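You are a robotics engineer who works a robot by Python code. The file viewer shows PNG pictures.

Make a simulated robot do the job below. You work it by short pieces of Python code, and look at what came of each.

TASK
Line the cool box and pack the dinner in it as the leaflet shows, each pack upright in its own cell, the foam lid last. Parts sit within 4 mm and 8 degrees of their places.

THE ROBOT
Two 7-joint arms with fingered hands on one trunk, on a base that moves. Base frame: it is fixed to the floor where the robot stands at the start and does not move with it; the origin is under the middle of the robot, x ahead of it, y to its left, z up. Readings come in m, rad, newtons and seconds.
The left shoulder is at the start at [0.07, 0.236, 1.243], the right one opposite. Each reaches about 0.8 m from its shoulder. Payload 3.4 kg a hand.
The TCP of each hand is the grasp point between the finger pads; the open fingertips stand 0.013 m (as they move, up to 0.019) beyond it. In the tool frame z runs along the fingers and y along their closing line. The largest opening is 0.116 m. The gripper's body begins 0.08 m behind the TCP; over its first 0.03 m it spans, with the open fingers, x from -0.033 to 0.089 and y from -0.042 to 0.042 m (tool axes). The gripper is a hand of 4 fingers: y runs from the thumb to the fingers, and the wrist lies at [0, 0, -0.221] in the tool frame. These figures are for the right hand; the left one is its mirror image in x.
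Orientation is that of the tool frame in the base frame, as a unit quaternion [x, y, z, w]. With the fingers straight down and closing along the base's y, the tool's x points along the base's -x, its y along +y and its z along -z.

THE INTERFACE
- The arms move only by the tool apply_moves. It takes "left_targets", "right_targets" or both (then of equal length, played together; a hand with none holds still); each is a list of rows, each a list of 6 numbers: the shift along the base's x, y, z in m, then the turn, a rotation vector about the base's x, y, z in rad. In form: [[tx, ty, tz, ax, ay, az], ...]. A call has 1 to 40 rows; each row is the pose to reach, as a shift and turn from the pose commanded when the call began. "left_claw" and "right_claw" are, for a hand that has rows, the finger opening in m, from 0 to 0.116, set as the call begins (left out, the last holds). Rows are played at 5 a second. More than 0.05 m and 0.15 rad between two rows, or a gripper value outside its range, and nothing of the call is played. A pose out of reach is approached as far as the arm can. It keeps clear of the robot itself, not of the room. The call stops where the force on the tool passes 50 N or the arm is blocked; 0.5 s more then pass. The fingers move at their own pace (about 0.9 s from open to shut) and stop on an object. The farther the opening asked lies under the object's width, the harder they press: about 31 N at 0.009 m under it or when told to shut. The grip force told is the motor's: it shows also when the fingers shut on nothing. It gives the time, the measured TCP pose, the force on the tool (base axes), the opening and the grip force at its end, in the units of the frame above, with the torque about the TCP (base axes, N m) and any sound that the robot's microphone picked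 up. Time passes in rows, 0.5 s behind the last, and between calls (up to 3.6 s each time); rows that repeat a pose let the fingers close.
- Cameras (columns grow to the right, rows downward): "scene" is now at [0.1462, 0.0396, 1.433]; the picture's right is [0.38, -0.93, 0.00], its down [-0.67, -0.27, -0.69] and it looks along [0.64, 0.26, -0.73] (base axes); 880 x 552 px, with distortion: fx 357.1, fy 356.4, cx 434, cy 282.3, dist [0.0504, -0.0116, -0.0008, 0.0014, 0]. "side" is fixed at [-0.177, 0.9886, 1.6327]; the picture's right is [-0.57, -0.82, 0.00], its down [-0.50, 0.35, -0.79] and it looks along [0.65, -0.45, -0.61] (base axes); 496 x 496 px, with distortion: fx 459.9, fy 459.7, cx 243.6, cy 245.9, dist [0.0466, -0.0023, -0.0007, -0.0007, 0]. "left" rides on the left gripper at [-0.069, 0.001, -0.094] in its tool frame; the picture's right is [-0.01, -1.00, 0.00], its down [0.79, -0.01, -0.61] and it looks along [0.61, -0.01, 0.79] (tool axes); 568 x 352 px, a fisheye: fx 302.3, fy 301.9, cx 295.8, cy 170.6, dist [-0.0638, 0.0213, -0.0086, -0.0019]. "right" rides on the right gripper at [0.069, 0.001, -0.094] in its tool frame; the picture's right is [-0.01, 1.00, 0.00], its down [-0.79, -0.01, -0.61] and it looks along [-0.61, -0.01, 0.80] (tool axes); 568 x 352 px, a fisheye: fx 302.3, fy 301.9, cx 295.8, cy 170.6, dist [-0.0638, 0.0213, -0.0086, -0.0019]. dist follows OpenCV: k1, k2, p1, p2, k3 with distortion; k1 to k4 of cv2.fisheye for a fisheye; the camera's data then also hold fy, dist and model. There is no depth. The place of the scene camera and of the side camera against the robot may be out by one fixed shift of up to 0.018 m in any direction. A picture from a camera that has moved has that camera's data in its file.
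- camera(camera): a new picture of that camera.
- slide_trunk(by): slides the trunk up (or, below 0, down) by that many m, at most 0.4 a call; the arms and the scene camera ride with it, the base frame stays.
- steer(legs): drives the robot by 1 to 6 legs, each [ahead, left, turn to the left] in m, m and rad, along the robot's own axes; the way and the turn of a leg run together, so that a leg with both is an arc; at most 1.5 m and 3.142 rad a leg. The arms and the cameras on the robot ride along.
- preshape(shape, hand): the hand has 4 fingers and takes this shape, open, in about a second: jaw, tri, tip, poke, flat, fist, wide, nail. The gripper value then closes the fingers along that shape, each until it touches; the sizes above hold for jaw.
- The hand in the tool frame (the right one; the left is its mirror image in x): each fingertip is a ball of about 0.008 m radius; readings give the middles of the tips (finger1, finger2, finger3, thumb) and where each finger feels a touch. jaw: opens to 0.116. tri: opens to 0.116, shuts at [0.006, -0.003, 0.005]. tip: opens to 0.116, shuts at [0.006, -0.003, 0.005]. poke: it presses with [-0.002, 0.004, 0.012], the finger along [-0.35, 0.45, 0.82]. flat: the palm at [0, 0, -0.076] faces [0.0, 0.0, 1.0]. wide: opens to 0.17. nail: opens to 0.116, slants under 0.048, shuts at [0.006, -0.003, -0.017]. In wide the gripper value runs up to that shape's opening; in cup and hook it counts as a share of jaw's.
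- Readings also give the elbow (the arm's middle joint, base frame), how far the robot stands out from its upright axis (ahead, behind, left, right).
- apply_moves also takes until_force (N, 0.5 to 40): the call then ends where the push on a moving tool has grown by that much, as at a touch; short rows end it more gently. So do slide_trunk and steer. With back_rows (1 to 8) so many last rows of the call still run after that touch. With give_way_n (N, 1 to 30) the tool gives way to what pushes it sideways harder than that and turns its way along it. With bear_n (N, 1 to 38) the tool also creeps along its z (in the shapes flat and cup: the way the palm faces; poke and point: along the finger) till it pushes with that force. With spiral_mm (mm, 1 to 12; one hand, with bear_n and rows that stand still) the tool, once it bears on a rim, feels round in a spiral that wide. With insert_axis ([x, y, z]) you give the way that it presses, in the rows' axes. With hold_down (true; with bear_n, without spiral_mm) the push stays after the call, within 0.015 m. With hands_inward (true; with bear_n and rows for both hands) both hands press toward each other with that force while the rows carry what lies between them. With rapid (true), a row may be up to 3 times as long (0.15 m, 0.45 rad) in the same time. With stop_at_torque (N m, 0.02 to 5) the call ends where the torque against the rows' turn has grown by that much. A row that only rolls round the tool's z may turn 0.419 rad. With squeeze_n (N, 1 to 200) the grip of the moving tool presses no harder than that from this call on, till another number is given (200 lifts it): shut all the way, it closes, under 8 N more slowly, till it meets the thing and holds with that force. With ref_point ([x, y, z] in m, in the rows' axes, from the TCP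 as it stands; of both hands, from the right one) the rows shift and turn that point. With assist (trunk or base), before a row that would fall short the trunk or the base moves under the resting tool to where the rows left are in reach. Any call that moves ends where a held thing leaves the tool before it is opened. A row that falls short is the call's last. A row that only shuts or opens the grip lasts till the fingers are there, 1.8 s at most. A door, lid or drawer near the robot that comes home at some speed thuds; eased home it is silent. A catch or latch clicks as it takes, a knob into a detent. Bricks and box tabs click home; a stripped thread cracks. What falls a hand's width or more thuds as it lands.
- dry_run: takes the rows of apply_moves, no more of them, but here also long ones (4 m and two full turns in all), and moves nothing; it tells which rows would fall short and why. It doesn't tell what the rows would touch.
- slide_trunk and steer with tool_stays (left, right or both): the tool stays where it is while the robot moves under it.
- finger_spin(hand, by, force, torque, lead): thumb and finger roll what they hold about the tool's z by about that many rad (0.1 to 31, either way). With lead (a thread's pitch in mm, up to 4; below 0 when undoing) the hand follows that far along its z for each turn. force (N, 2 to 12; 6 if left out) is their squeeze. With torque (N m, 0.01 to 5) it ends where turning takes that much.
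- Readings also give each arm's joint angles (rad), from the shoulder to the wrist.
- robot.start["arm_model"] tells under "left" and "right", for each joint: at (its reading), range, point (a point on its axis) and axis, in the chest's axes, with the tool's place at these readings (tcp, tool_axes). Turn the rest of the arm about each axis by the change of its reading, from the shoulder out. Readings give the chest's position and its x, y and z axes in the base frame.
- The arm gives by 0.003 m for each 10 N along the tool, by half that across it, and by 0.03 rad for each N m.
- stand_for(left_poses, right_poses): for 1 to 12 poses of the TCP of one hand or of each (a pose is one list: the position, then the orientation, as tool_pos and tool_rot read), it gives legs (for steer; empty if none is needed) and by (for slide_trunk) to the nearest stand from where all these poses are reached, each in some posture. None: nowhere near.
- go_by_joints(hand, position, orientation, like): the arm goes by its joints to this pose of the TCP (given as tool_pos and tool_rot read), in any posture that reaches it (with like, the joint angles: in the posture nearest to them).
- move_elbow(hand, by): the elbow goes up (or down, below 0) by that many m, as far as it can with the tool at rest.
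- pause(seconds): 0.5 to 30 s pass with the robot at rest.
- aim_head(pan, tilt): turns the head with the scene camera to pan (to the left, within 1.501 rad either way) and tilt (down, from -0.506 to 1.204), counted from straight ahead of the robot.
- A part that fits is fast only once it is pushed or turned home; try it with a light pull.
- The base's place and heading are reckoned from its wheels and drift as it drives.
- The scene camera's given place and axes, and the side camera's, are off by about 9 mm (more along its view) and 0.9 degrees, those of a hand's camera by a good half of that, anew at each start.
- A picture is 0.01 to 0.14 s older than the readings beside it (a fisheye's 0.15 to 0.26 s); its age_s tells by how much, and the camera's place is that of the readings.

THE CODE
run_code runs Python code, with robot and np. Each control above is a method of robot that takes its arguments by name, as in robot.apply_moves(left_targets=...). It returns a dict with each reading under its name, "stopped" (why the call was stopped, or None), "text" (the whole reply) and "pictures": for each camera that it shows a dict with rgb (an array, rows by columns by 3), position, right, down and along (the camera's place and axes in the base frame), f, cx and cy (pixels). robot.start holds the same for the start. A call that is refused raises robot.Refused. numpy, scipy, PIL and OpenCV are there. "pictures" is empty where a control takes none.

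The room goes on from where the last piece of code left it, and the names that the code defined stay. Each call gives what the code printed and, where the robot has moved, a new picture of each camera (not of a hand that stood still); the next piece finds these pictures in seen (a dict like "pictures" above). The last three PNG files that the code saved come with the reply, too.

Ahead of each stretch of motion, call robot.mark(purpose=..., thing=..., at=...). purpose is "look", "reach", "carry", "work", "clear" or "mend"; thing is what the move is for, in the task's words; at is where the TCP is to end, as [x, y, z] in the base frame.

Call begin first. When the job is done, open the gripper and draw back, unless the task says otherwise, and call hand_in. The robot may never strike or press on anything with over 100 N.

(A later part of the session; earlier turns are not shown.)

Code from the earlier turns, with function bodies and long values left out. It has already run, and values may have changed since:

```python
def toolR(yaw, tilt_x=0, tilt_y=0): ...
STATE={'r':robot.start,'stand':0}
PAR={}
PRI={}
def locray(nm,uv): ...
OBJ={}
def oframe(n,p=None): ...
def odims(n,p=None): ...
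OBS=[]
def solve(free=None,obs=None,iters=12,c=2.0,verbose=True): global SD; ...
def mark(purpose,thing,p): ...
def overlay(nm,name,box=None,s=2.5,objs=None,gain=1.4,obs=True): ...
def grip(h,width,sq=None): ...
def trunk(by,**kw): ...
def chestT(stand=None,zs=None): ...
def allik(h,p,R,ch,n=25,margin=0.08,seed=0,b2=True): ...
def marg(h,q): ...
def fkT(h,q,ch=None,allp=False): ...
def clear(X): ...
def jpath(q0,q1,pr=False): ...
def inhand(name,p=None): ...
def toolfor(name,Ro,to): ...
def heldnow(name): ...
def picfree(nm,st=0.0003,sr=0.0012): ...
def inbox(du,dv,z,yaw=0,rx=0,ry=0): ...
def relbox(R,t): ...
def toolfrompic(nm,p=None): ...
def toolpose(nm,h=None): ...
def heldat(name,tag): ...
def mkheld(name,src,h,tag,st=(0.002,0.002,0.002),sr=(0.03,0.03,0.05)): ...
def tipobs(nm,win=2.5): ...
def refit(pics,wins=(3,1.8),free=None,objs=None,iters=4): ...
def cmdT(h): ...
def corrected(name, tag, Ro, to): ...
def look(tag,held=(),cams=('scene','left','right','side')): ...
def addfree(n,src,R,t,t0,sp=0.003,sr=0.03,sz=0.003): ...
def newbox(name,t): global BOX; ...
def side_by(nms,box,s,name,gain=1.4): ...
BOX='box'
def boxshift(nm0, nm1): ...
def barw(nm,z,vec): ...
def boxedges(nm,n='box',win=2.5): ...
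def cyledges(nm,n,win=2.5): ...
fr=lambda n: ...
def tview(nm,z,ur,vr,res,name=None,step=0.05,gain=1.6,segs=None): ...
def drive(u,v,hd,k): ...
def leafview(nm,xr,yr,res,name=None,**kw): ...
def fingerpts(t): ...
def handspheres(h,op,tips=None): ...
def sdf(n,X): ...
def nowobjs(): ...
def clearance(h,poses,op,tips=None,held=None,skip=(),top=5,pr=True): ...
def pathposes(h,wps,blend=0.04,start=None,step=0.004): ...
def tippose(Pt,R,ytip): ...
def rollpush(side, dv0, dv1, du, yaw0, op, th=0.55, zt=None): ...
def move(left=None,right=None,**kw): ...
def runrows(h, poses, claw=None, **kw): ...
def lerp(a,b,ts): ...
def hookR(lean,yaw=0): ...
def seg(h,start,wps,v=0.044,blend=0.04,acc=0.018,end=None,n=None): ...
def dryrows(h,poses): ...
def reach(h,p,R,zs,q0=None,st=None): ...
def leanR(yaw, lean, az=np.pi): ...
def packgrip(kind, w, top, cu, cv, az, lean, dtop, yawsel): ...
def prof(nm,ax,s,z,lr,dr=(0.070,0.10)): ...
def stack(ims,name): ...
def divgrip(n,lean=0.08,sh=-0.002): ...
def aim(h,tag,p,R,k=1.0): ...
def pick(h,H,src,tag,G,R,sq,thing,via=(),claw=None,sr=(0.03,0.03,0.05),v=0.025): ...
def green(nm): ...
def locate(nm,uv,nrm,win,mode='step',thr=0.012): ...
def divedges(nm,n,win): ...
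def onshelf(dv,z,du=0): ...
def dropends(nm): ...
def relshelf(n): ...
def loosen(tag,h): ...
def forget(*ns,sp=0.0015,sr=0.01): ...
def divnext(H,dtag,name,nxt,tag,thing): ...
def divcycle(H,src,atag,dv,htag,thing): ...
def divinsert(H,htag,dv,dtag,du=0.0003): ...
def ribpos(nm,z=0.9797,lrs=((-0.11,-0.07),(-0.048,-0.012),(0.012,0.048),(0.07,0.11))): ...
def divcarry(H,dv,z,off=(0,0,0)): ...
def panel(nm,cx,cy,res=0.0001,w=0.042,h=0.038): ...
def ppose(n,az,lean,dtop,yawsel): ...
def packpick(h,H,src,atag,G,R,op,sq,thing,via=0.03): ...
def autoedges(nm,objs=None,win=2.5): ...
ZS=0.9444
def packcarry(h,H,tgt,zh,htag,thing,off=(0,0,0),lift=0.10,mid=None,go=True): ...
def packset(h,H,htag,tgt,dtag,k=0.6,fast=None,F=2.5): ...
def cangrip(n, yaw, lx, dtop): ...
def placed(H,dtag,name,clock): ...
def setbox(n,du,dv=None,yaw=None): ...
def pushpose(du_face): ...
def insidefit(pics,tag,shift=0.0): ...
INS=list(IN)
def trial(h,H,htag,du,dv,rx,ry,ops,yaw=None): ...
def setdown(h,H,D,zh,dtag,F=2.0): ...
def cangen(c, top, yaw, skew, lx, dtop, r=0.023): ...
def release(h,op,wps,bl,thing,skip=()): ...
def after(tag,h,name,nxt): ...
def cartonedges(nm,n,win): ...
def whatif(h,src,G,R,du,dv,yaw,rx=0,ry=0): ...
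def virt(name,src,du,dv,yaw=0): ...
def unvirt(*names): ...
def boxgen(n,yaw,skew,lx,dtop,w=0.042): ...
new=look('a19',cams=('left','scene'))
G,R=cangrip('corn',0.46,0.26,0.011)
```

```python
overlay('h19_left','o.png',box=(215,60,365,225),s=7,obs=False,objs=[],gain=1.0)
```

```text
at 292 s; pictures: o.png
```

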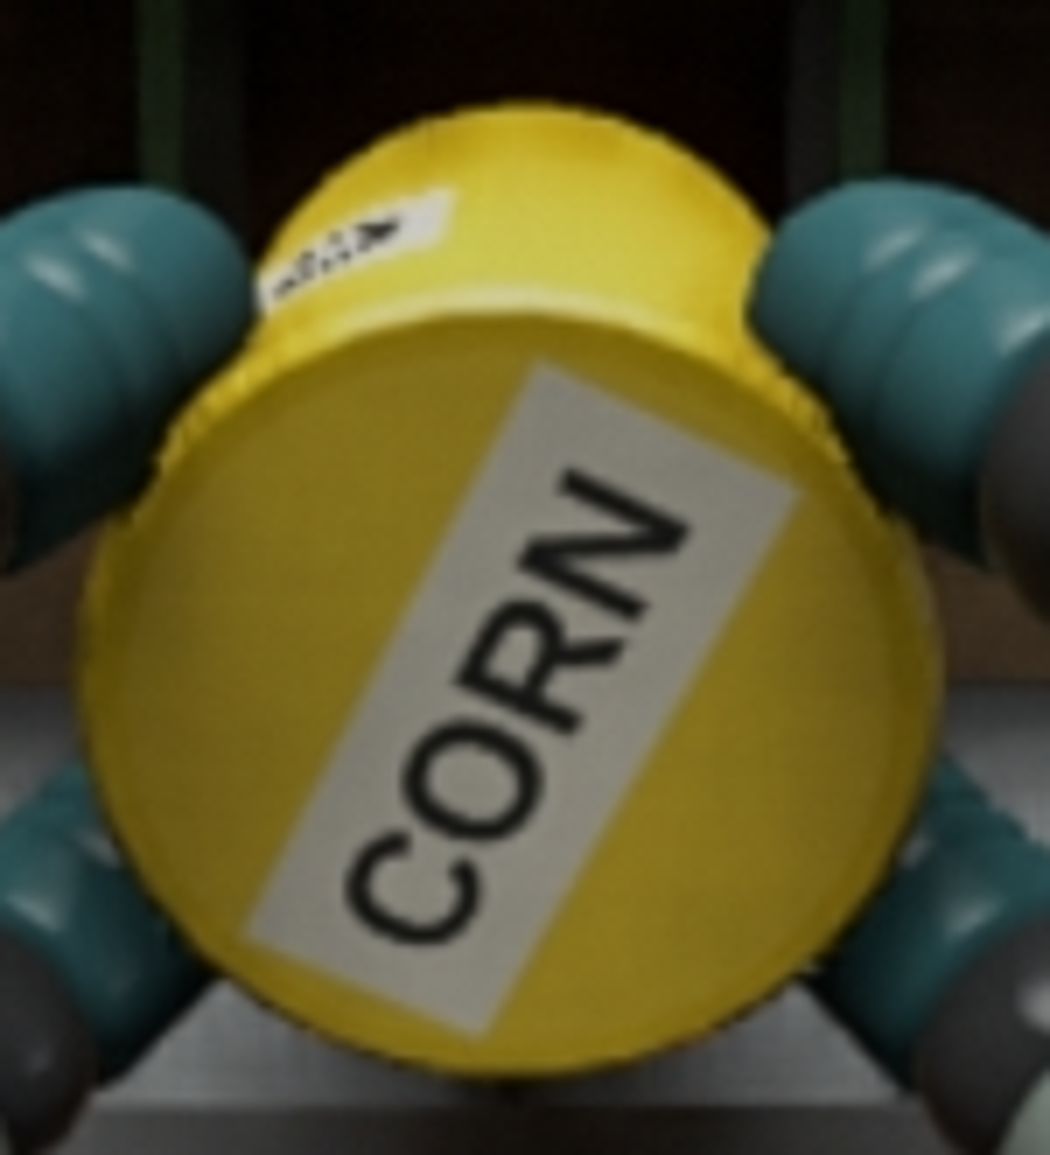

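```python
def circobs(nm,n,pts,zf,box,s,sd=0.7):
    q=np.array(pts,float)/s-0.5+box[:2]; dd=locray(nm,q)
    def fn(p,Rc,tc,dd=dd):
        R,t=oframe(n,p); d=odims(n,p); C=(tc-t)@R-[0,0,d[2]*zf]; D=dd@Rc.T@R; X=C-D*(C[2]/D[:,2])[:,None]
        e=X/np.linalg.norm(X,axis=1)[:,None]; nn=np.cross(e*d[0]/2-C,np.c_[-e[:,1],e[:,0],0*e[:,0]]); nn/=np.linalg.norm(nn,axis=1)[:,None]
        return (nn*D).sum(1)
    OBS.append(dict(t='fn',pic=nm,obj=n,fn=fn,s=sd,uv=q))
n='H16@h19'
circobs('h19_left',n,[(290,212),(340,163),(400,126),(460,106),(520,100),(580,106),(640,125),(700,163),(750,212)],0,(215,60),7)
circobs('h19_left',n,[(400,318),(500,303),(600,310)],1,(215,60),7,1.5)
circobs('h19_scene',n,[(400,598),(430,615),(462,621),(495,614),(520,597)],0,(365,250),5.5,0.6)
for a in 'xyz': PRI[f'H16.a{a}']=(0,0.06); PRI[f'H16.d{a}']=(0,0.002)
PRI['H16.dz']=(0.004,0.001)
new=['h19_scene','h19_left','h19_side']; fr=lambda n:n.startswith('h19_') or n.startswith('H16.')
solve(free=fr,obs=[o for o in OBS if o['pic'] in new],iters=8,verbose=False); refit(new,wins=(2.5,1.8),free=fr)
print([ (k,round(PAR[k],4)) for k in PAR if k.startswith('H16.')])
R0,t0=oframe(n); print(relbox(R0,t0), oframe(BOX)[0].T@R0[:,2])
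O_=[n,'ribB','divL','divM','divR']
overlay('h19_left','o.png',box=(180,30,400,250),s=5,obs=True,objs=O_,gain=1.3); overlay('h19_scene','o2.png',box=(400,300,500,380),s=9,obs=True,objs=O_,gain=1.8)
```

```text
h19_scene 161 rms 0.33 | h19_left 114 rms 0.52 | h19_side 32 rms 0.23 | 
[('H16.dx', np.float64(0.0003)), ('H16.ax', np.float64(0.0436)), ('H16.dy', np.float64(-0.0009)), ('H16.ay', np.float64(-0.0681)), ('H16.dz', np.float64(0.0035)), ('H16.az', np.float64(0.0004))]
(array([-0.0368,  0.0281,  0.9892]), array([ 0.0398, -0.0675, -0.4608])) [-0.0781 -0.0057  0.9969]
at 292 s; pictures: o.png, o2.png
```

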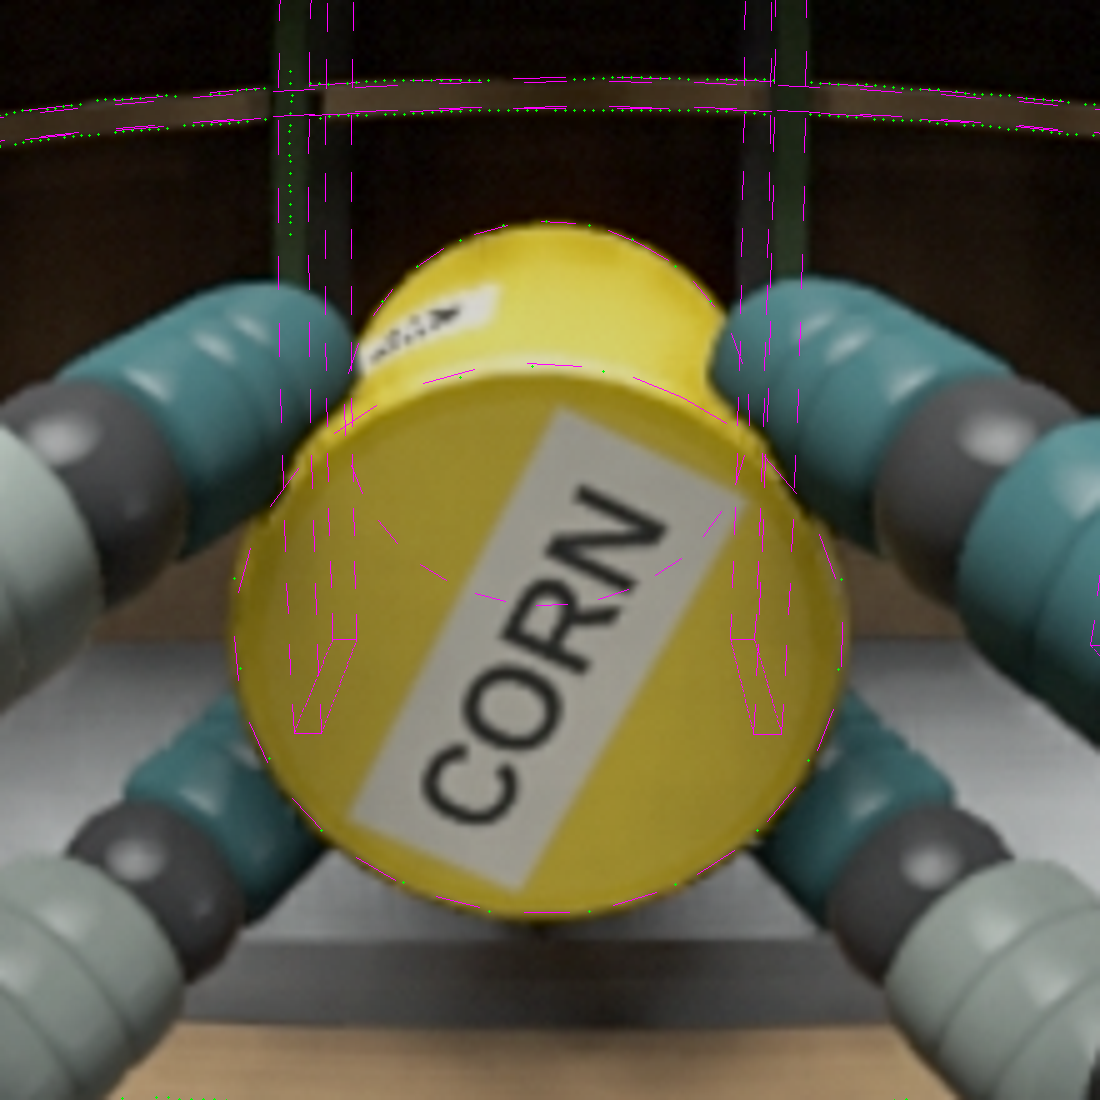

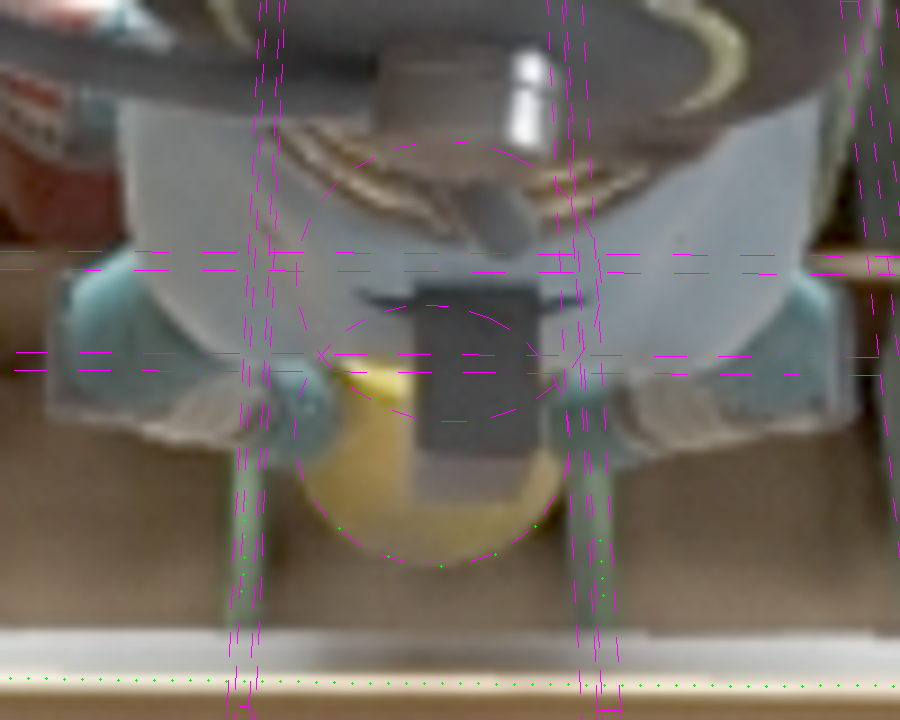

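```python
D=trial('left','H16','h19',-0.0416,0.0296,0,-0.005,[0.029,0.040])
print(D[0]-cmdT('left')[0],(D[1]*cmdT('left')[1].inv()).as_rotvec())
mark('carry','corn',D[0])
setdown('left','H16',D,oframe('H16@h19')[1][2],'d17')
```

```text
-0.0416 0.0296 0 -0.005 [-0.0413  0.0299  1.0011]
  clear mm: *shelfB -0.1 *divL 4.2 *divM 4.9 *chickB 5.3 *iceL 6.0 divL 6.6
  clear mm: divL 5.8 divM 6.4 linF 9.3 box 18.2 ribB 20.0 linL 28.7
[-0.0006  0.0019 -0.0447] [-0.0057  0.0731 -0.0014]
t=296.0 stopped=stopped in row 15 (left hand): the force on the tool changed by as much as was asked; the commanded pose now lies on the row's line, as far along as the tool got
 left uvz=[0.5338 0.1396 1.0006] ypr=[-0.0043  0.1835 -0.0117] F=[-1.1, 0.4, -0.5] M=[0.0, 0.01, -0.02] open=0.0296 grip=9.2 q=[ 1.43  0.25 -1.69  1.88 -1.94  1.47  0.09] 
 chest z 1.2987 | left_touch: [[-0.015, 0.0161, 0.0037], [0.0158, 0.0169, 0.0053], [0.0148, -0.0178, 0.0059], [-0.0156, -0.0171, 0.0026]] ; left joints allow a turn about the tool's z of: [3.142, -3.316] ; stopped in row 15 (left hand): the force on the tool changed by as much as was asked; the commanded pose now lies on the row's line, as far along as the tool got
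d17_scene 159 rms 0.35 | d17_left 87 rms 0.90 | 
(array([-0.0411,  0.0302,  0.9448]), array([-0.0058,  0.0071, -0.4589])) cmd z - planned -0.0019 [0.6 0.5 7.8 0.3]
at 296 s; pictures: scene, left, side, o.png
```

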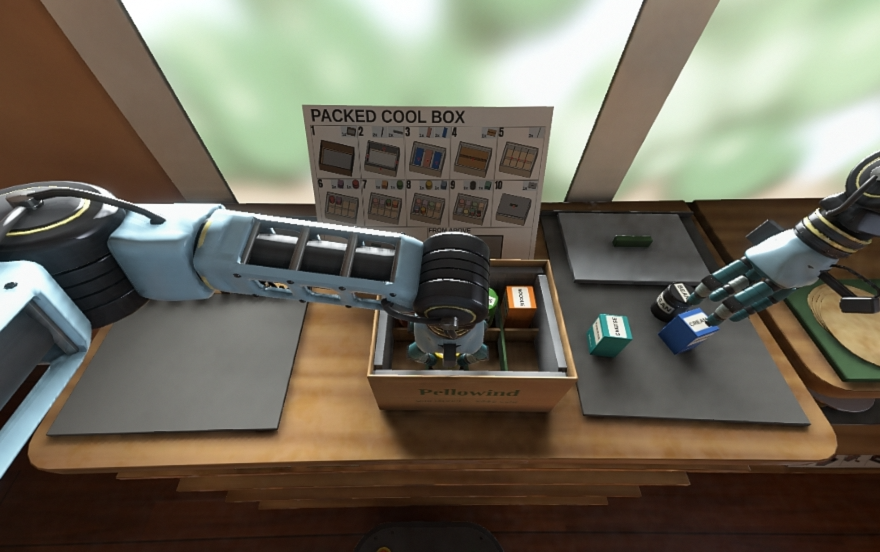

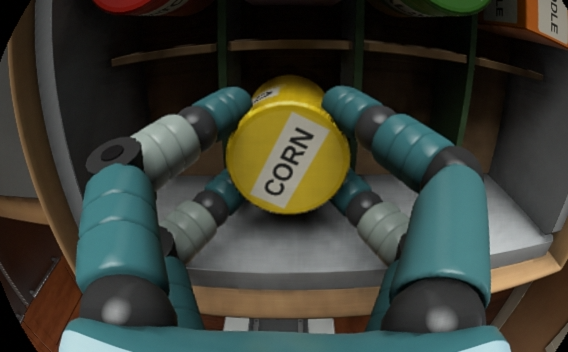

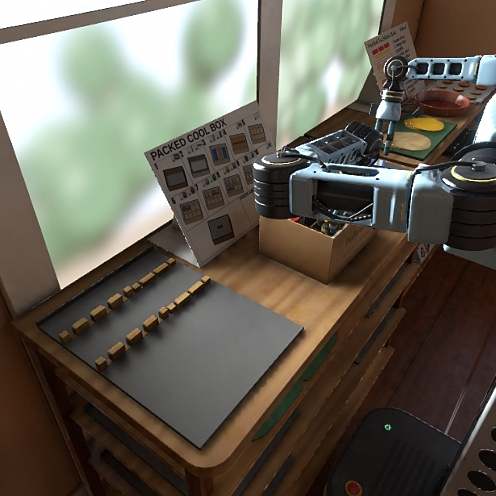

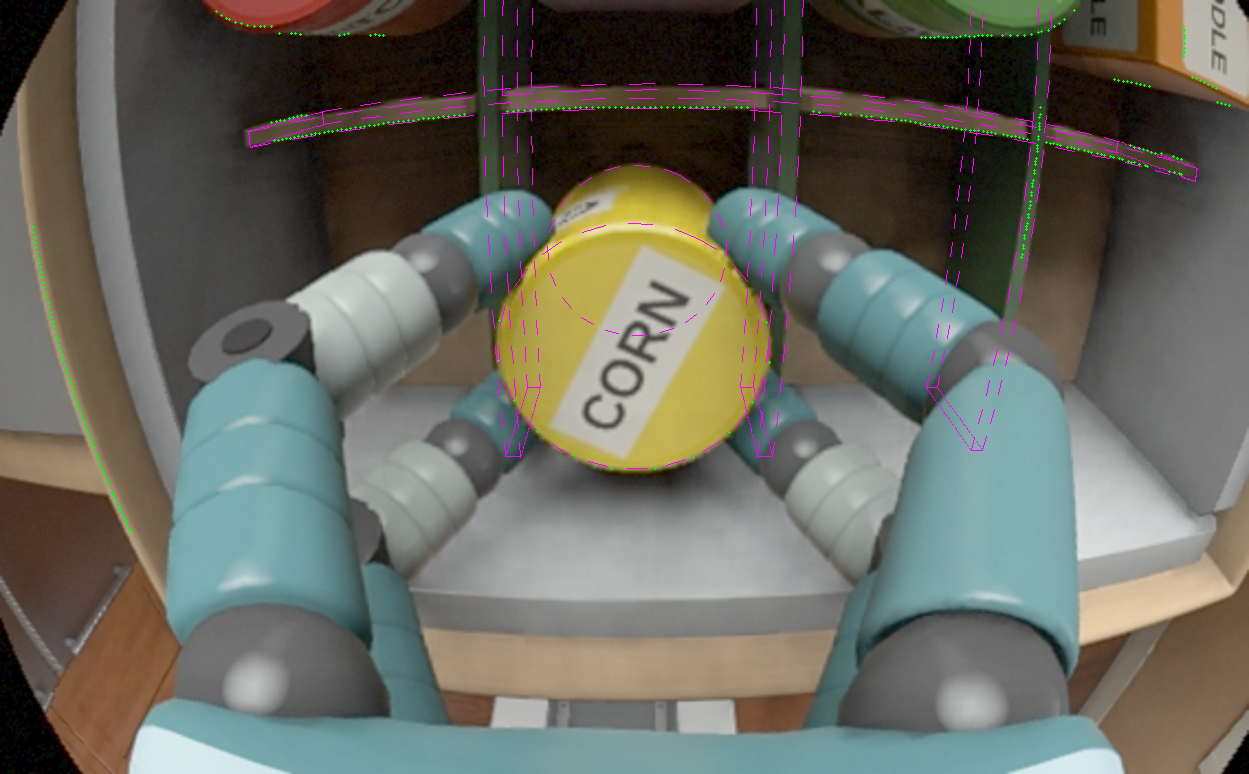

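```python
placed('H16','d17','cornB',STATE['r']['clock']+0.05)
p0,R0=cmdT('left'); Pk=np.array([0.47,0.58,1.07])
wps=[(p0+[0,0,0.045],R0),(p0+[0,0.01,0.09],R0),(Pk,toolR(0.3))]; bl=[0.015,0.03]
rows=[cmdT('left')]+seg('left',cmdT('left'),wps,blend=bl,acc=0.009,end=0.012)
if dryrows('left',rows):
    r=release('left',0.040,wps,bl,'corn')
    new=look('a20',cams=('scene','right','side')); loosen('a20','right'); INS.append('cornB')
    refit(new,free=lambda n:n.startswith('a20_') or n.split('.')[0] in ('cream',))
    insidefit(['a20_scene'],'a20'); print('rib',ribpos('a20_scene')); print(oframe('cream')[1],PAR['cream.yaw'],cmdT('right')[0]-toolfrompic('a20_right')[0])
    overlay('a20_scene','o2.png',box=(355,240,595,400),s=5.5,obs=True,objs=INS+['ribB','box'],gain=1.8)
```

```text
17 rows: every row is in reach
  clear mm: cornB 0.3 divL 5.0 divM 6.3 linF 8.9 box 17.6 ribB 19.8
t=301.1 stopped=None
 left uvz=[0.4695 0.578  1.0713] ypr=[ 0.2954 -0.004  -0.002 ] F=[-0.2, -0.5, -0.4] M=[0.02, 0.02, -0.07] open=0.0400 grip=0.0 q=[ 1.38  1.79 -1.41  2.22 -1.55  1.53 -0.85] 
 chest z 1.2935 | left joints allow a turn about the tool's z of: [2.094, -3.84]
a20_scene 245 rms 0.34 | a20_right 168 rms 0.50 | a20_side 102 rms 0.52 | 
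a20_scene 246 rms 0.34 | 
shelfB [0.3 0.6] 0.005 | divL [-0.  57.8] -0.022 | divM [ 0.  -0.1] 0.008 | divR [ -0.3 -57.9] -0.006 | milkB [41.8 27.9] -0.013 | tomatoB [42.7 86.4] 0.0 | noodleB [ 42.2 -87.3] -0.005 | salsaB [ 41.8 -28.4] 1.42 | cornB [-40.7  29.8] -0.459 | 
rib [ 0.8  0.5 -9.7 -0. ]
[ 0.5985 -0.2619  0.9076] 0.35390718039808705 [-0.0003 -0.001   0.0008]
at 301 s; pictures: scene, left, side, o2.png
```

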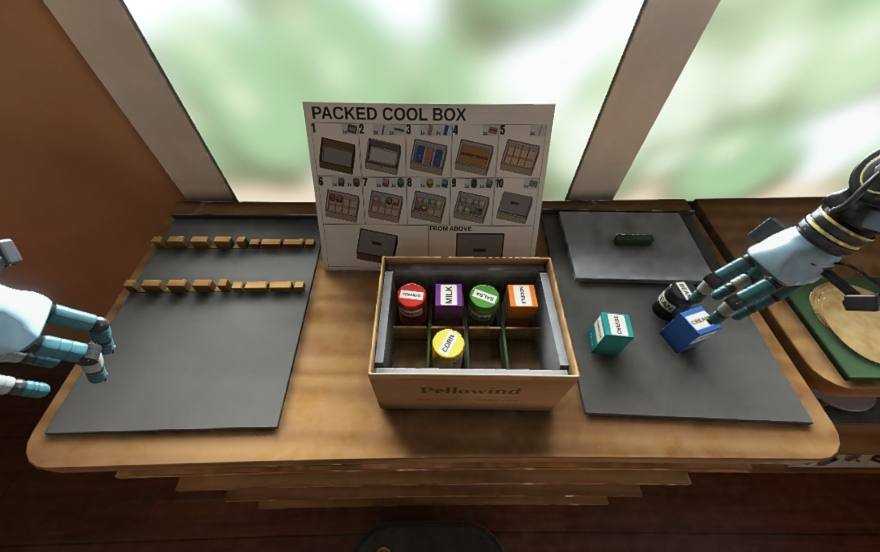

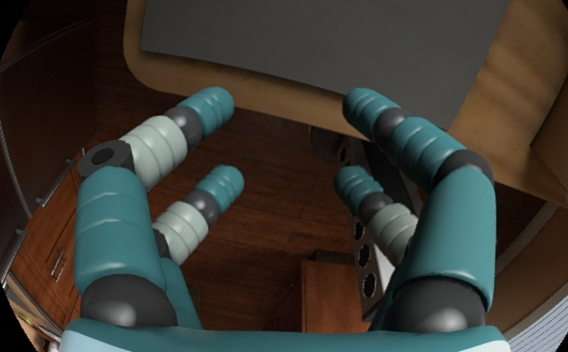

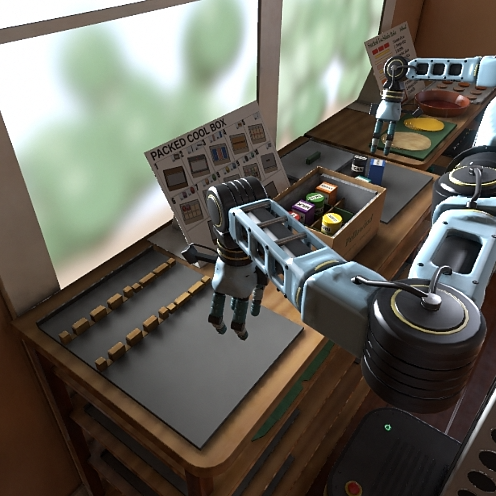

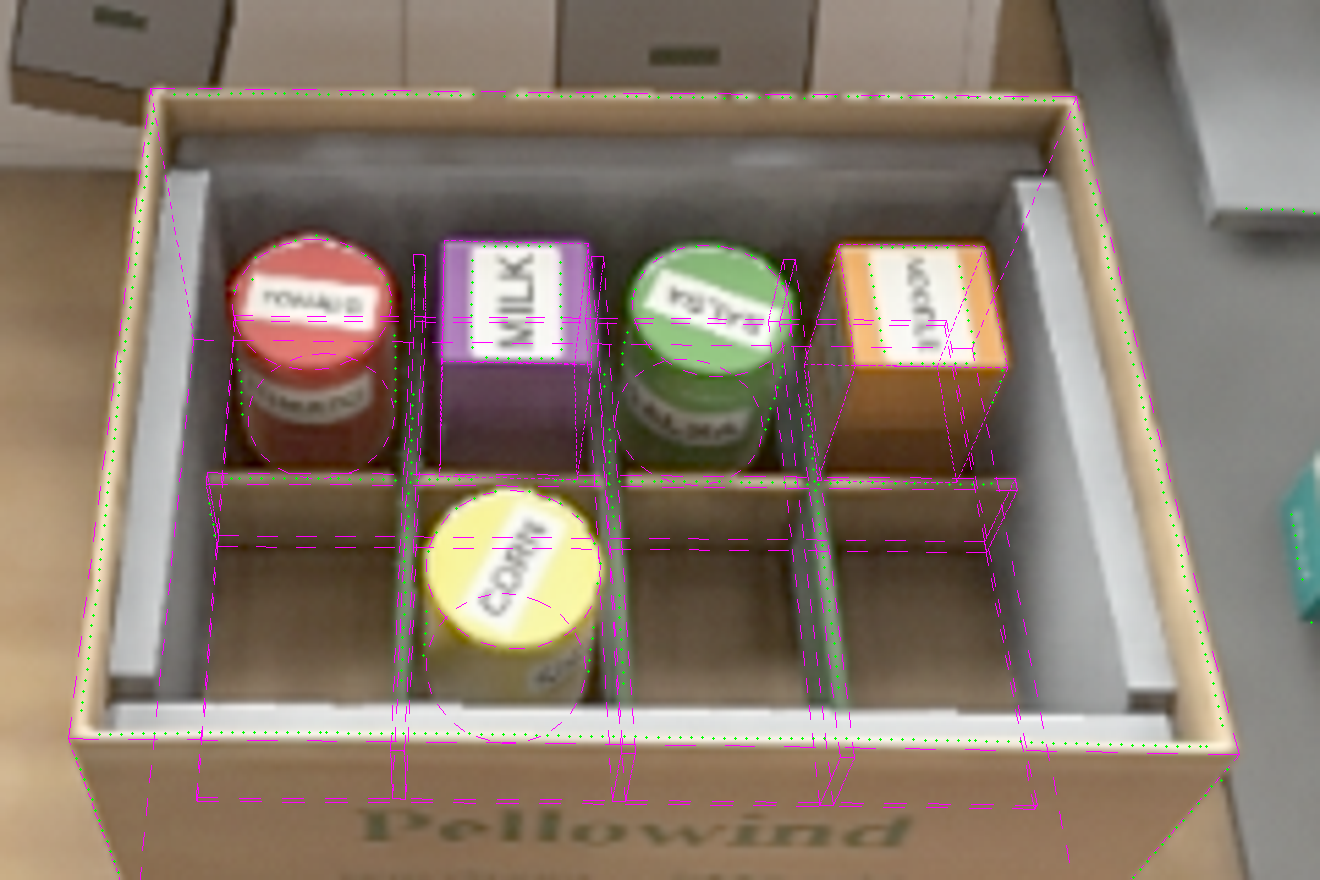

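```python
Gc,Rc,wc=boxgen('cream',PAR['cream.yaw'],-0.31,0.025,0.005)
r=packpick('right','H17','cream','a20',Gc,Rc,0.058,10,'cream')
```

```text
clear mm: cream 6.1 bean 7.6 tray 31.0 cheese 59.0 lid 87.0
t=302.5 stopped=None
 right uvz=[ 0.598  -0.263   0.9638] ypr=[ 0.3509 -0.0824  0.2926] F=[0.5, 0.2, -0.2] M=[0.04, 0.02, 0.01] open=0.0569 grip=0.0 q=[ 1.15  1.28 -1.4   1.35 -1.33  1.38  1.23] 
 chest z 1.2935 | right joints allow a turn about the tool's z of: [1.745, -4.189]
gH17_right 101 rms 0.55 | 
tcp in object [-0.0013 -0.0023  0.0581]
t=303.9 stopped=None
 right uvz=[ 0.5981 -0.2636  0.9636] ypr=[ 0.3507 -0.0824  0.2907] F=[0.5, 0.7, 0.5] M=[-0.02, -0.03, 0.0] open=0.0397 grip=9.8 q=[ 1.15  1.28 -1.4   1.35 -1.33  1.38  1.23] 
 chest z 1.2935 | left_mean force: [-0.12, -0.03, 0.08] ; right_mean force: [-0.07, -0.27, 0.26] ; right_touch: [[0.0193, 0.0224, 0.0024], [-0.0201, 0.0215, 0.0023], [-0.0189, -0.0214, 0.0061], [0.0192, -0.022, 0.0063]] ; right joints allow a turn about the tool's z of: [1.745, -4.189]
 tips [[0.0197, 0.0279, 0.0028], [-0.0194, 0.0273, 0.0034], [-0.0198, -0.0279, 0.0048], [0.0191, -0.0283, 0.0034]]
qH17_right 90 rms 0.42 | qH17_scene 235 rms 0.33 | 
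[('H17.dx', np.float64(0.0002)), ('H17.ax', np.float64(0.0126)), ('H17.dy', np.float64(-0.0003)), ('H17.ay', np.float64(0.0076)), ('H17.dz', np.float64(0.0017)), ('H17.az', np.float64(-0.0102))]
at 304 s; pictures: scene, right, side, o.png
```

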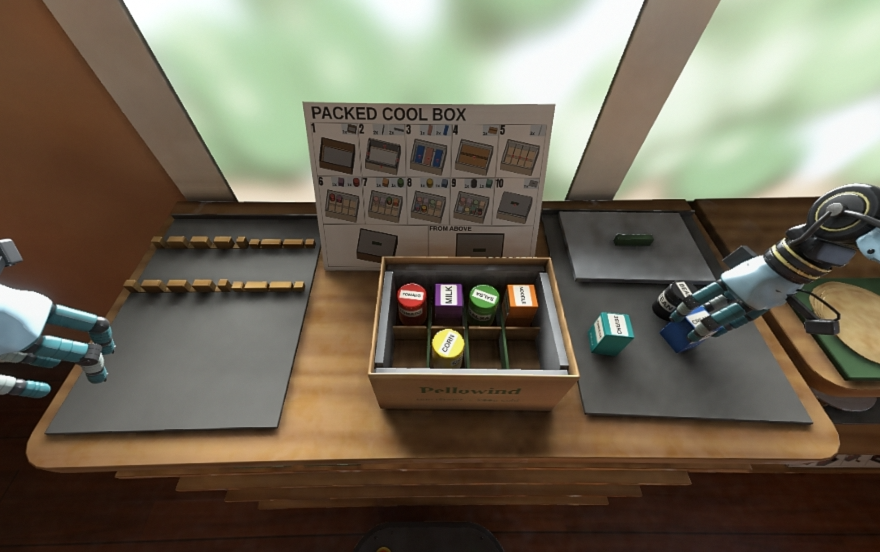

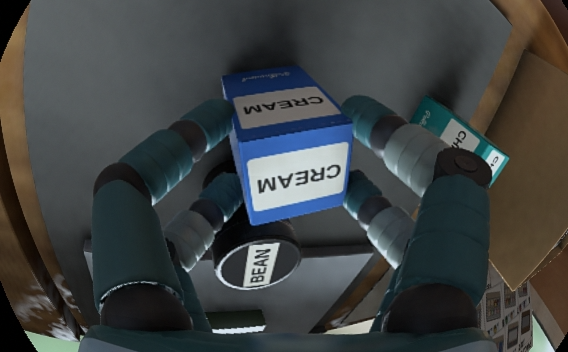

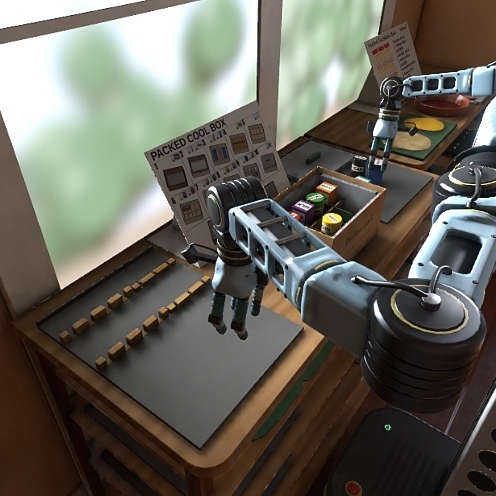

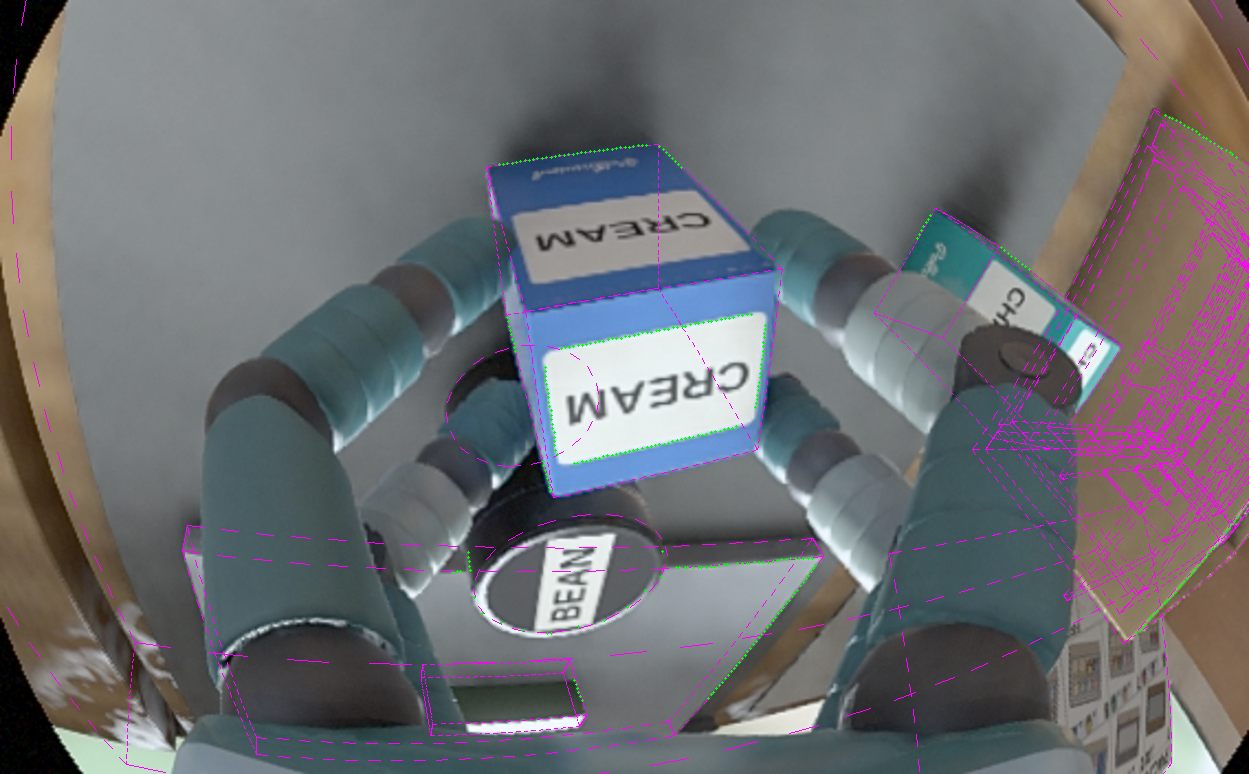

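```python
packcarry('right','H17',inbox(-0.0395,0.0865,ZS,np.pi/2),0.989,'h20','cream',off=np.array([0.0005,0,0.0]),lift=0.07)
R0,t0=oframe('H17@h20'); print(oframe(BOX)[0].T@R0[:,2])
```

```text
clear mm: *tray -0.6 bean 5.9 *bean 10.3 *linL 10.6 linL 10.9 *divL 11.2 *cornB 12.9 box 18.4
20 rows: every row is in reach
t=309.1 stopped=None
 right uvz=[0.5377 0.194  1.0449] ypr=[ 1.5837 -0.2815  0.0297] F=[0.0, -0.1, -1.0] M=[-0.01, 0.04, 0.01] open=0.0396 grip=9.8 q=[ 1.39  0.22 -1.47  1.52 -1.47  1.67  1.31] 
 chest z 1.2930 | right_touch: [[0.019, 0.0221, 0.0028], [-0.0199, 0.0221, 0.0034], [-0.0193, -0.0214, 0.0055], [0.0192, -0.0225, 0.0057]] ; right joints allow a turn about the tool's z of: [1.745, -4.189]
h20_scene 153 rms 0.28 | h20_right 135 rms 0.52 | h20_side 50 rms 0.61 | 
[('H17.dx', np.float64(0.0005)), ('H17.ax', np.float64(0.0435)), ('H17.dy', np.float64(-0.0006)), ('H17.ay', np.float64(0.0097)), ('H17.dz', np.float64(0.0016)), ('H17.az', np.float64(-0.0116))]
(array([-0.0394,  0.0881,  0.9884]), array([0.0237, 0.0028, 1.5704])) [-0.0006 -0.0014  0.0006]
[0.0237 0.0028 0.9997]
at 309 s; pictures: scene, right, side, o.png, o2.png
```

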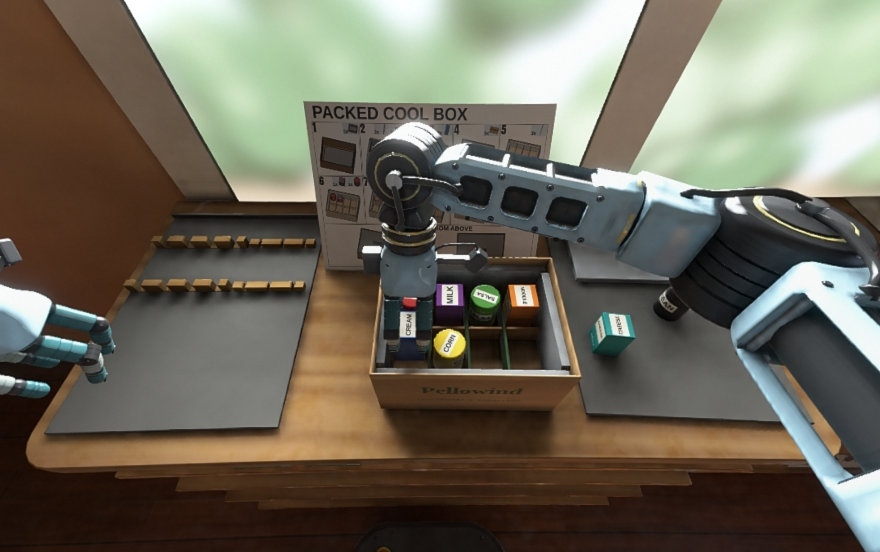

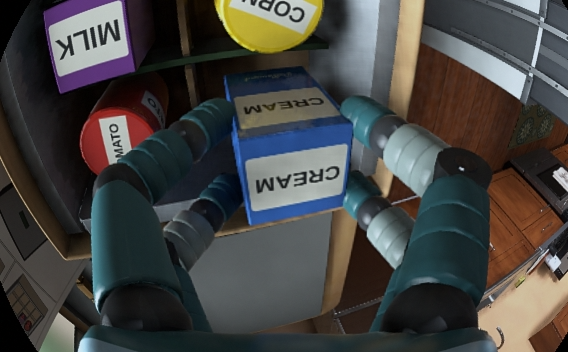

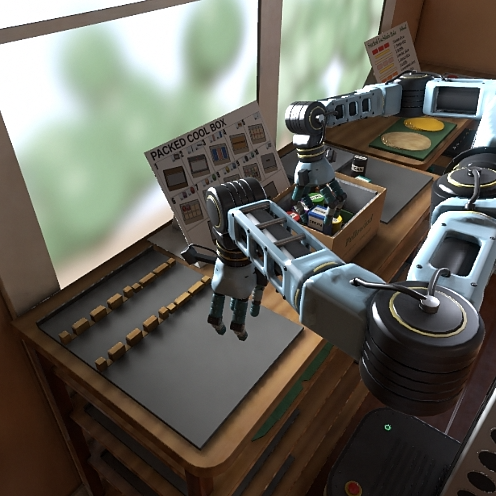

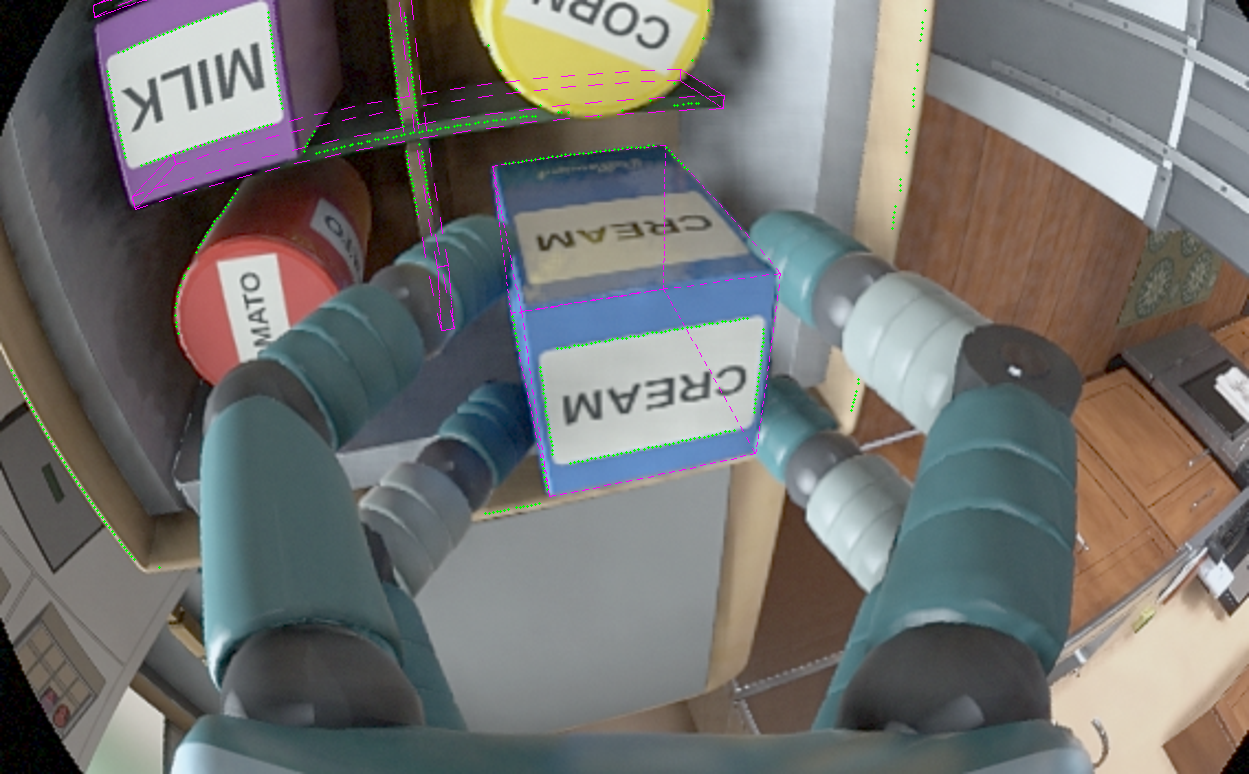

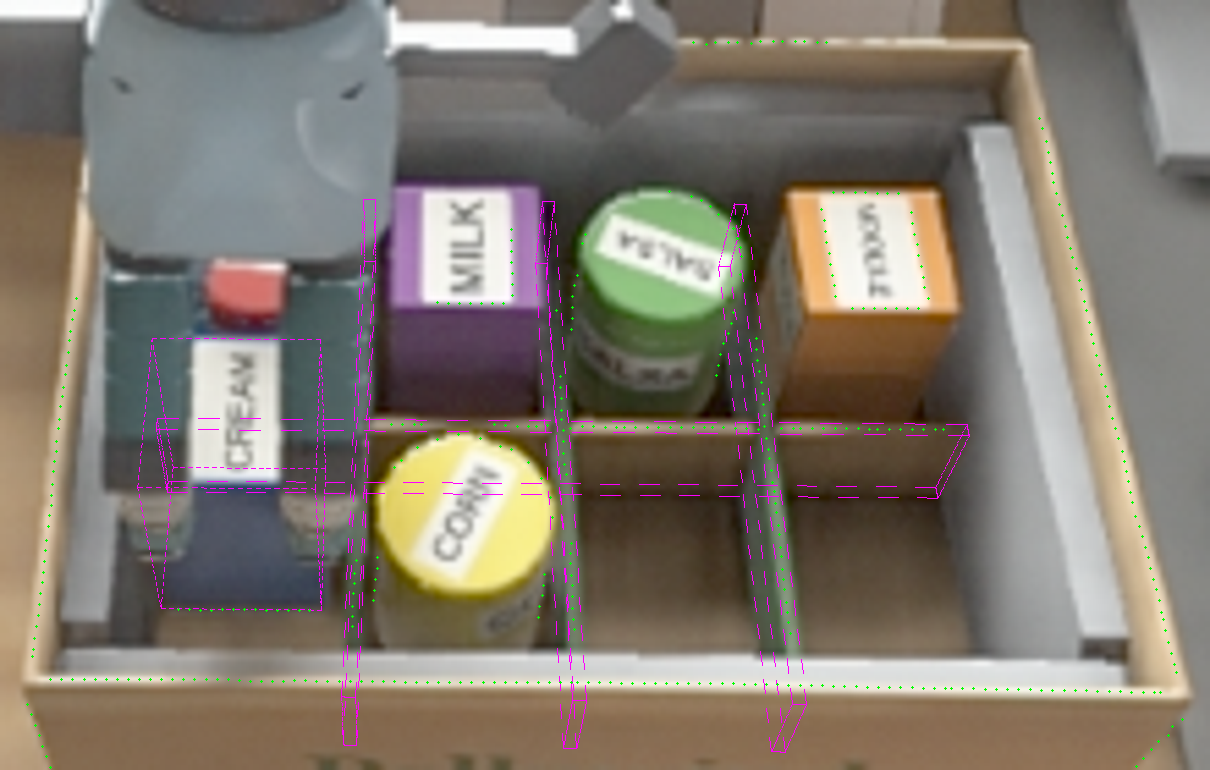

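```python
for du,ry in((-0.0405,0.015),(-0.0405,0.025),(-0.0412,0.025),(-0.040,0.01)):
    D=trial('right','H17','h20',du,0.0865,0,ry,[0.0396,0.046],yaw=np.pi/2)
```

```text
-0.0405 0.0865 0 0.015 [-0.0379  0.0847  1.0009]
  clear mm: *shelfB -0.3 divL 3.1 linL 3.8 linF 4.0 *divL 4.5 tomatoB 4.5
  clear mm: linF 2.0 ribB 2.5 divL 2.5 tomatoB 3.3 linL 3.9 milkB 8.0
-0.0405 0.0865 0 0.025 [-0.0374  0.0847  1.0009]
  clear mm: *shelfB -0.5 divL 2.9 tomatoB 3.7 linL 3.8 *divL 4.5 ribB 4.6
  clear mm: ribB 1.9 divL 2.2 tomatoB 2.5 linF 2.8 linL 3.8 milkB 7.7
-0.0412 0.0865 0 0.025 [-0.0381  0.0847  1.0009]
  clear mm: *shelfB -0.5 divL 2.9 linL 3.8 tomatoB 4.1 linF 4.2 *divL 4.5
  clear mm: linF 2.1 divL 2.2 ribB 2.5 tomatoB 3.0 linL 3.8 milkB 7.9
-0.04 0.0865 0 0.01 [-0.0377  0.0847  1.0009]
  clear mm: *shelfB -0.2 divL 3.2 linL 3.8 linF 4.0 *divL 4.5 tomatoB 4.6
  clear mm: linF 2.1 ribB 2.4 divL 2.6 tomatoB 3.4 linL 3.9 milkB 8.1
at 309 s; pictures: none, as the robot has not moved
```

```python
D=trial('right','H17','h20',-0.0406,0.0868,0,0.015,[0.0396,0.046],yaw=np.pi/2)
mark('carry','cream',D[0])
setdown('right','H17',D,oframe('H17@h20')[1][2],'d18')
```

```text
-0.0406 0.0868 0 0.015 [-0.038   0.085   1.0009]
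  clear mm: *shelfB -0.3 divL 3.3 linL 3.5 linF 3.9 tomatoB 4.7 *divL 4.8
  clear mm: linF 1.9 ribB 2.5 divL 2.7 tomatoB 3.5 linL 3.6 milkB 8.3
t=311.9 stopped=stopped in row 11 (right hand): the force on the tool changed by as much as was asked; the commanded pose now lies on the row's line, as far along as the tool got
 right uvz=[0.5368 0.1932 1.0026] ypr=[ 1.5837 -0.2815  0.0297] F=[0.2, 0.2, -1.1] M=[-0.01, -0.02, -0.02] open=0.0397 grip=10.6 q=[ 1.33  0.22 -1.52  1.5  -1.52  1.6   1.28] 
 chest z 1.2929 | right_touch: [[0.0189, 0.0216, 0.003], [-0.0191, 0.0217, 0.0029], [-0.0195, -0.0222, 0.0058], [0.0179, -0.0221, 0.0061]] ; right joints allow a turn about the tool's z of: [1.745, -4.189] ; stopped in row 11 (right hand): the force on the tool changed by as much as was asked; the commanded pose now lies on the row's line, as far along as the tool got
d18_scene 123 rms 0.27 | d18_right 111 rms 0.57 | 
(array([-0.0413,  0.0857,  0.9445]), array([0.022 , 0.0095, 1.5706])) cmd z - planned 0.0011 [ 0.7  0.5 -9.6 -7.6]
at 312 s; pictures: scene, right, side, o.png
```

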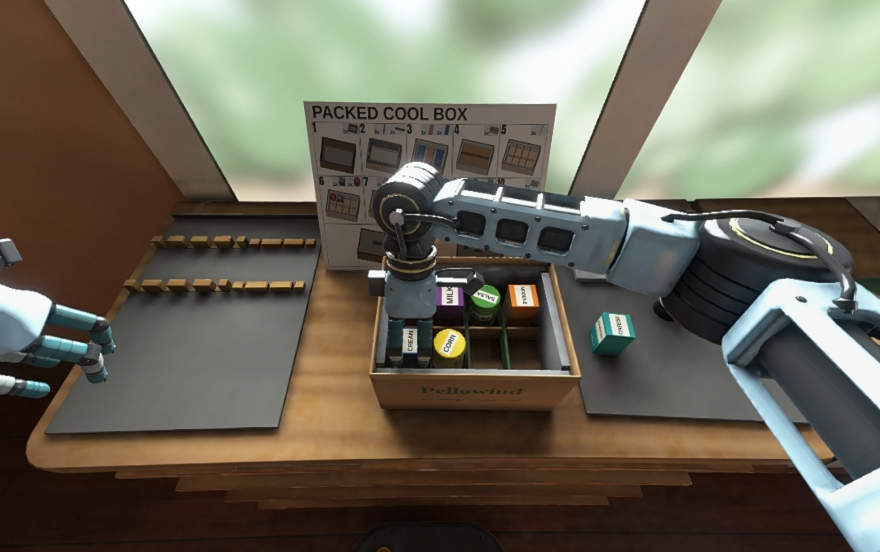

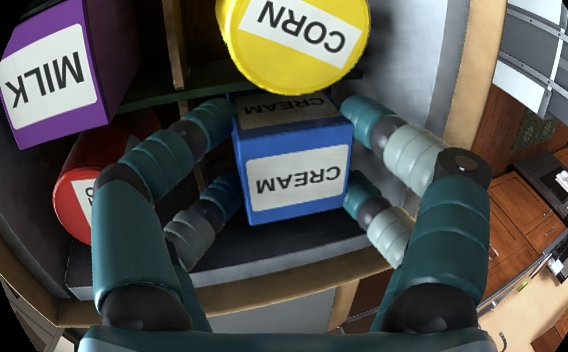

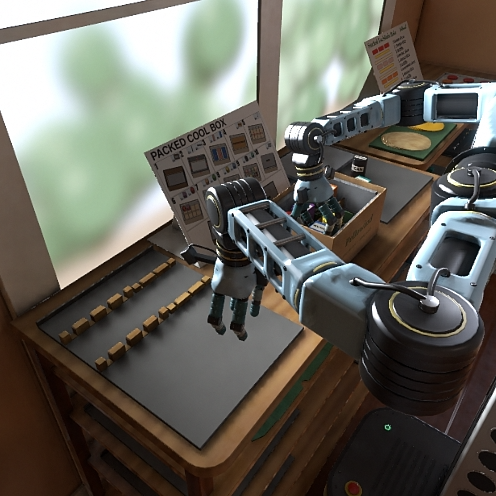

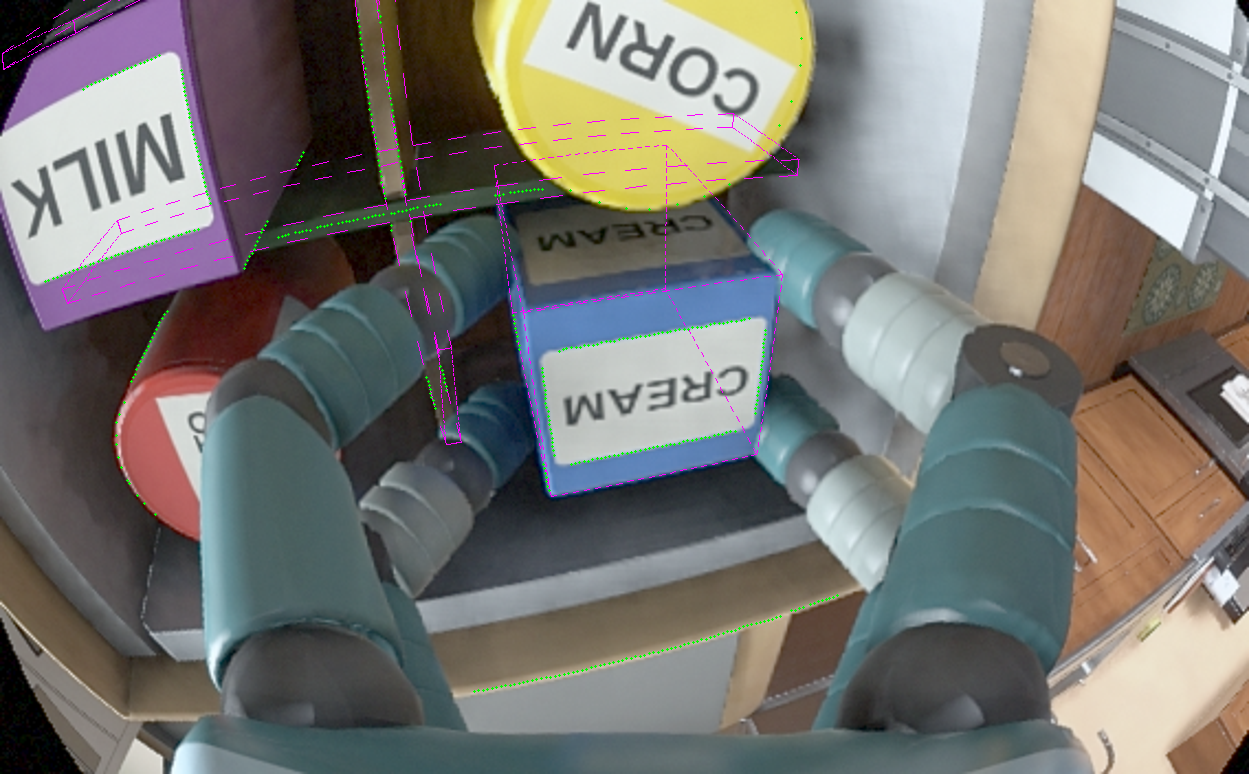

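```python
placed('H17','d18','creamB',STATE['r']['clock']+0.05)
cz=1.293
Gh,Rh,wh=boxgen('cheese',PAR['cheese.yaw']+np.pi/2,-0.31,0.0,0.005)
print(np.round(Gh,4),reach('right',Gh,Rh,cz)[:2].round(2))
clearance('right',[(Gh+[0,0,z],Rh) for z in(0,0.02,0.04,0.06)],0.058,top=5)
A=whatif('right','cheese',Gh,Rh,-0.0406,-0.029,0,0,-0.015); clearance('right',[A],0.040,top=6); clearance('right',[A],0.046,top=6)
p0,R0=cmdT('right')
wps=[(p0+[0.0005,0,0.045],R0),(p0+[0.003,-0.01,0.088],R0),(np.array([Gh[0],Gh[1]+0.01,1.09]),Rh),(Gh+[0,0,0.055],Rh)]; bl=[0.015,0.03,0.035]
clearance('right',pathposes('right',wps,blend=bl),0.046,top=8)
rows=[cmdT('right')]+seg('right',cmdT('right'),wps,blend=bl,acc=0.009,end=0.012); print(len(rows),dryrows('right',rows))
```

```text
[ 0.59   -0.1317  0.9635] [[ 1.85  0.82 -2.36  1.52 -1.12  1.27  0.57]
 [ 1.15  0.96 -1.36  1.52 -1.61  1.67  0.66]]
  clear mm: cheese 6.2 tray 31.9 box 61.2 linR 71.2 bean 72.9
  clear mm: linF 2.4 divR 3.6 salsaB 4.1 divM 4.1 ribB 6.4 milkB 9.0
  clear mm: linF 0.6 divR 3.0 salsaB 3.0 divM 3.5 ribB 4.0 milkB 8.8
  clear mm: creamB -0.7 linF 2.0 divL 3.0 ribB 4.1 tomatoB 4.1 linL 5.2 milkB 7.6 box 10.8
16 rows: every row is in reach
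16 True
at 312 s; pictures: scene, side
```

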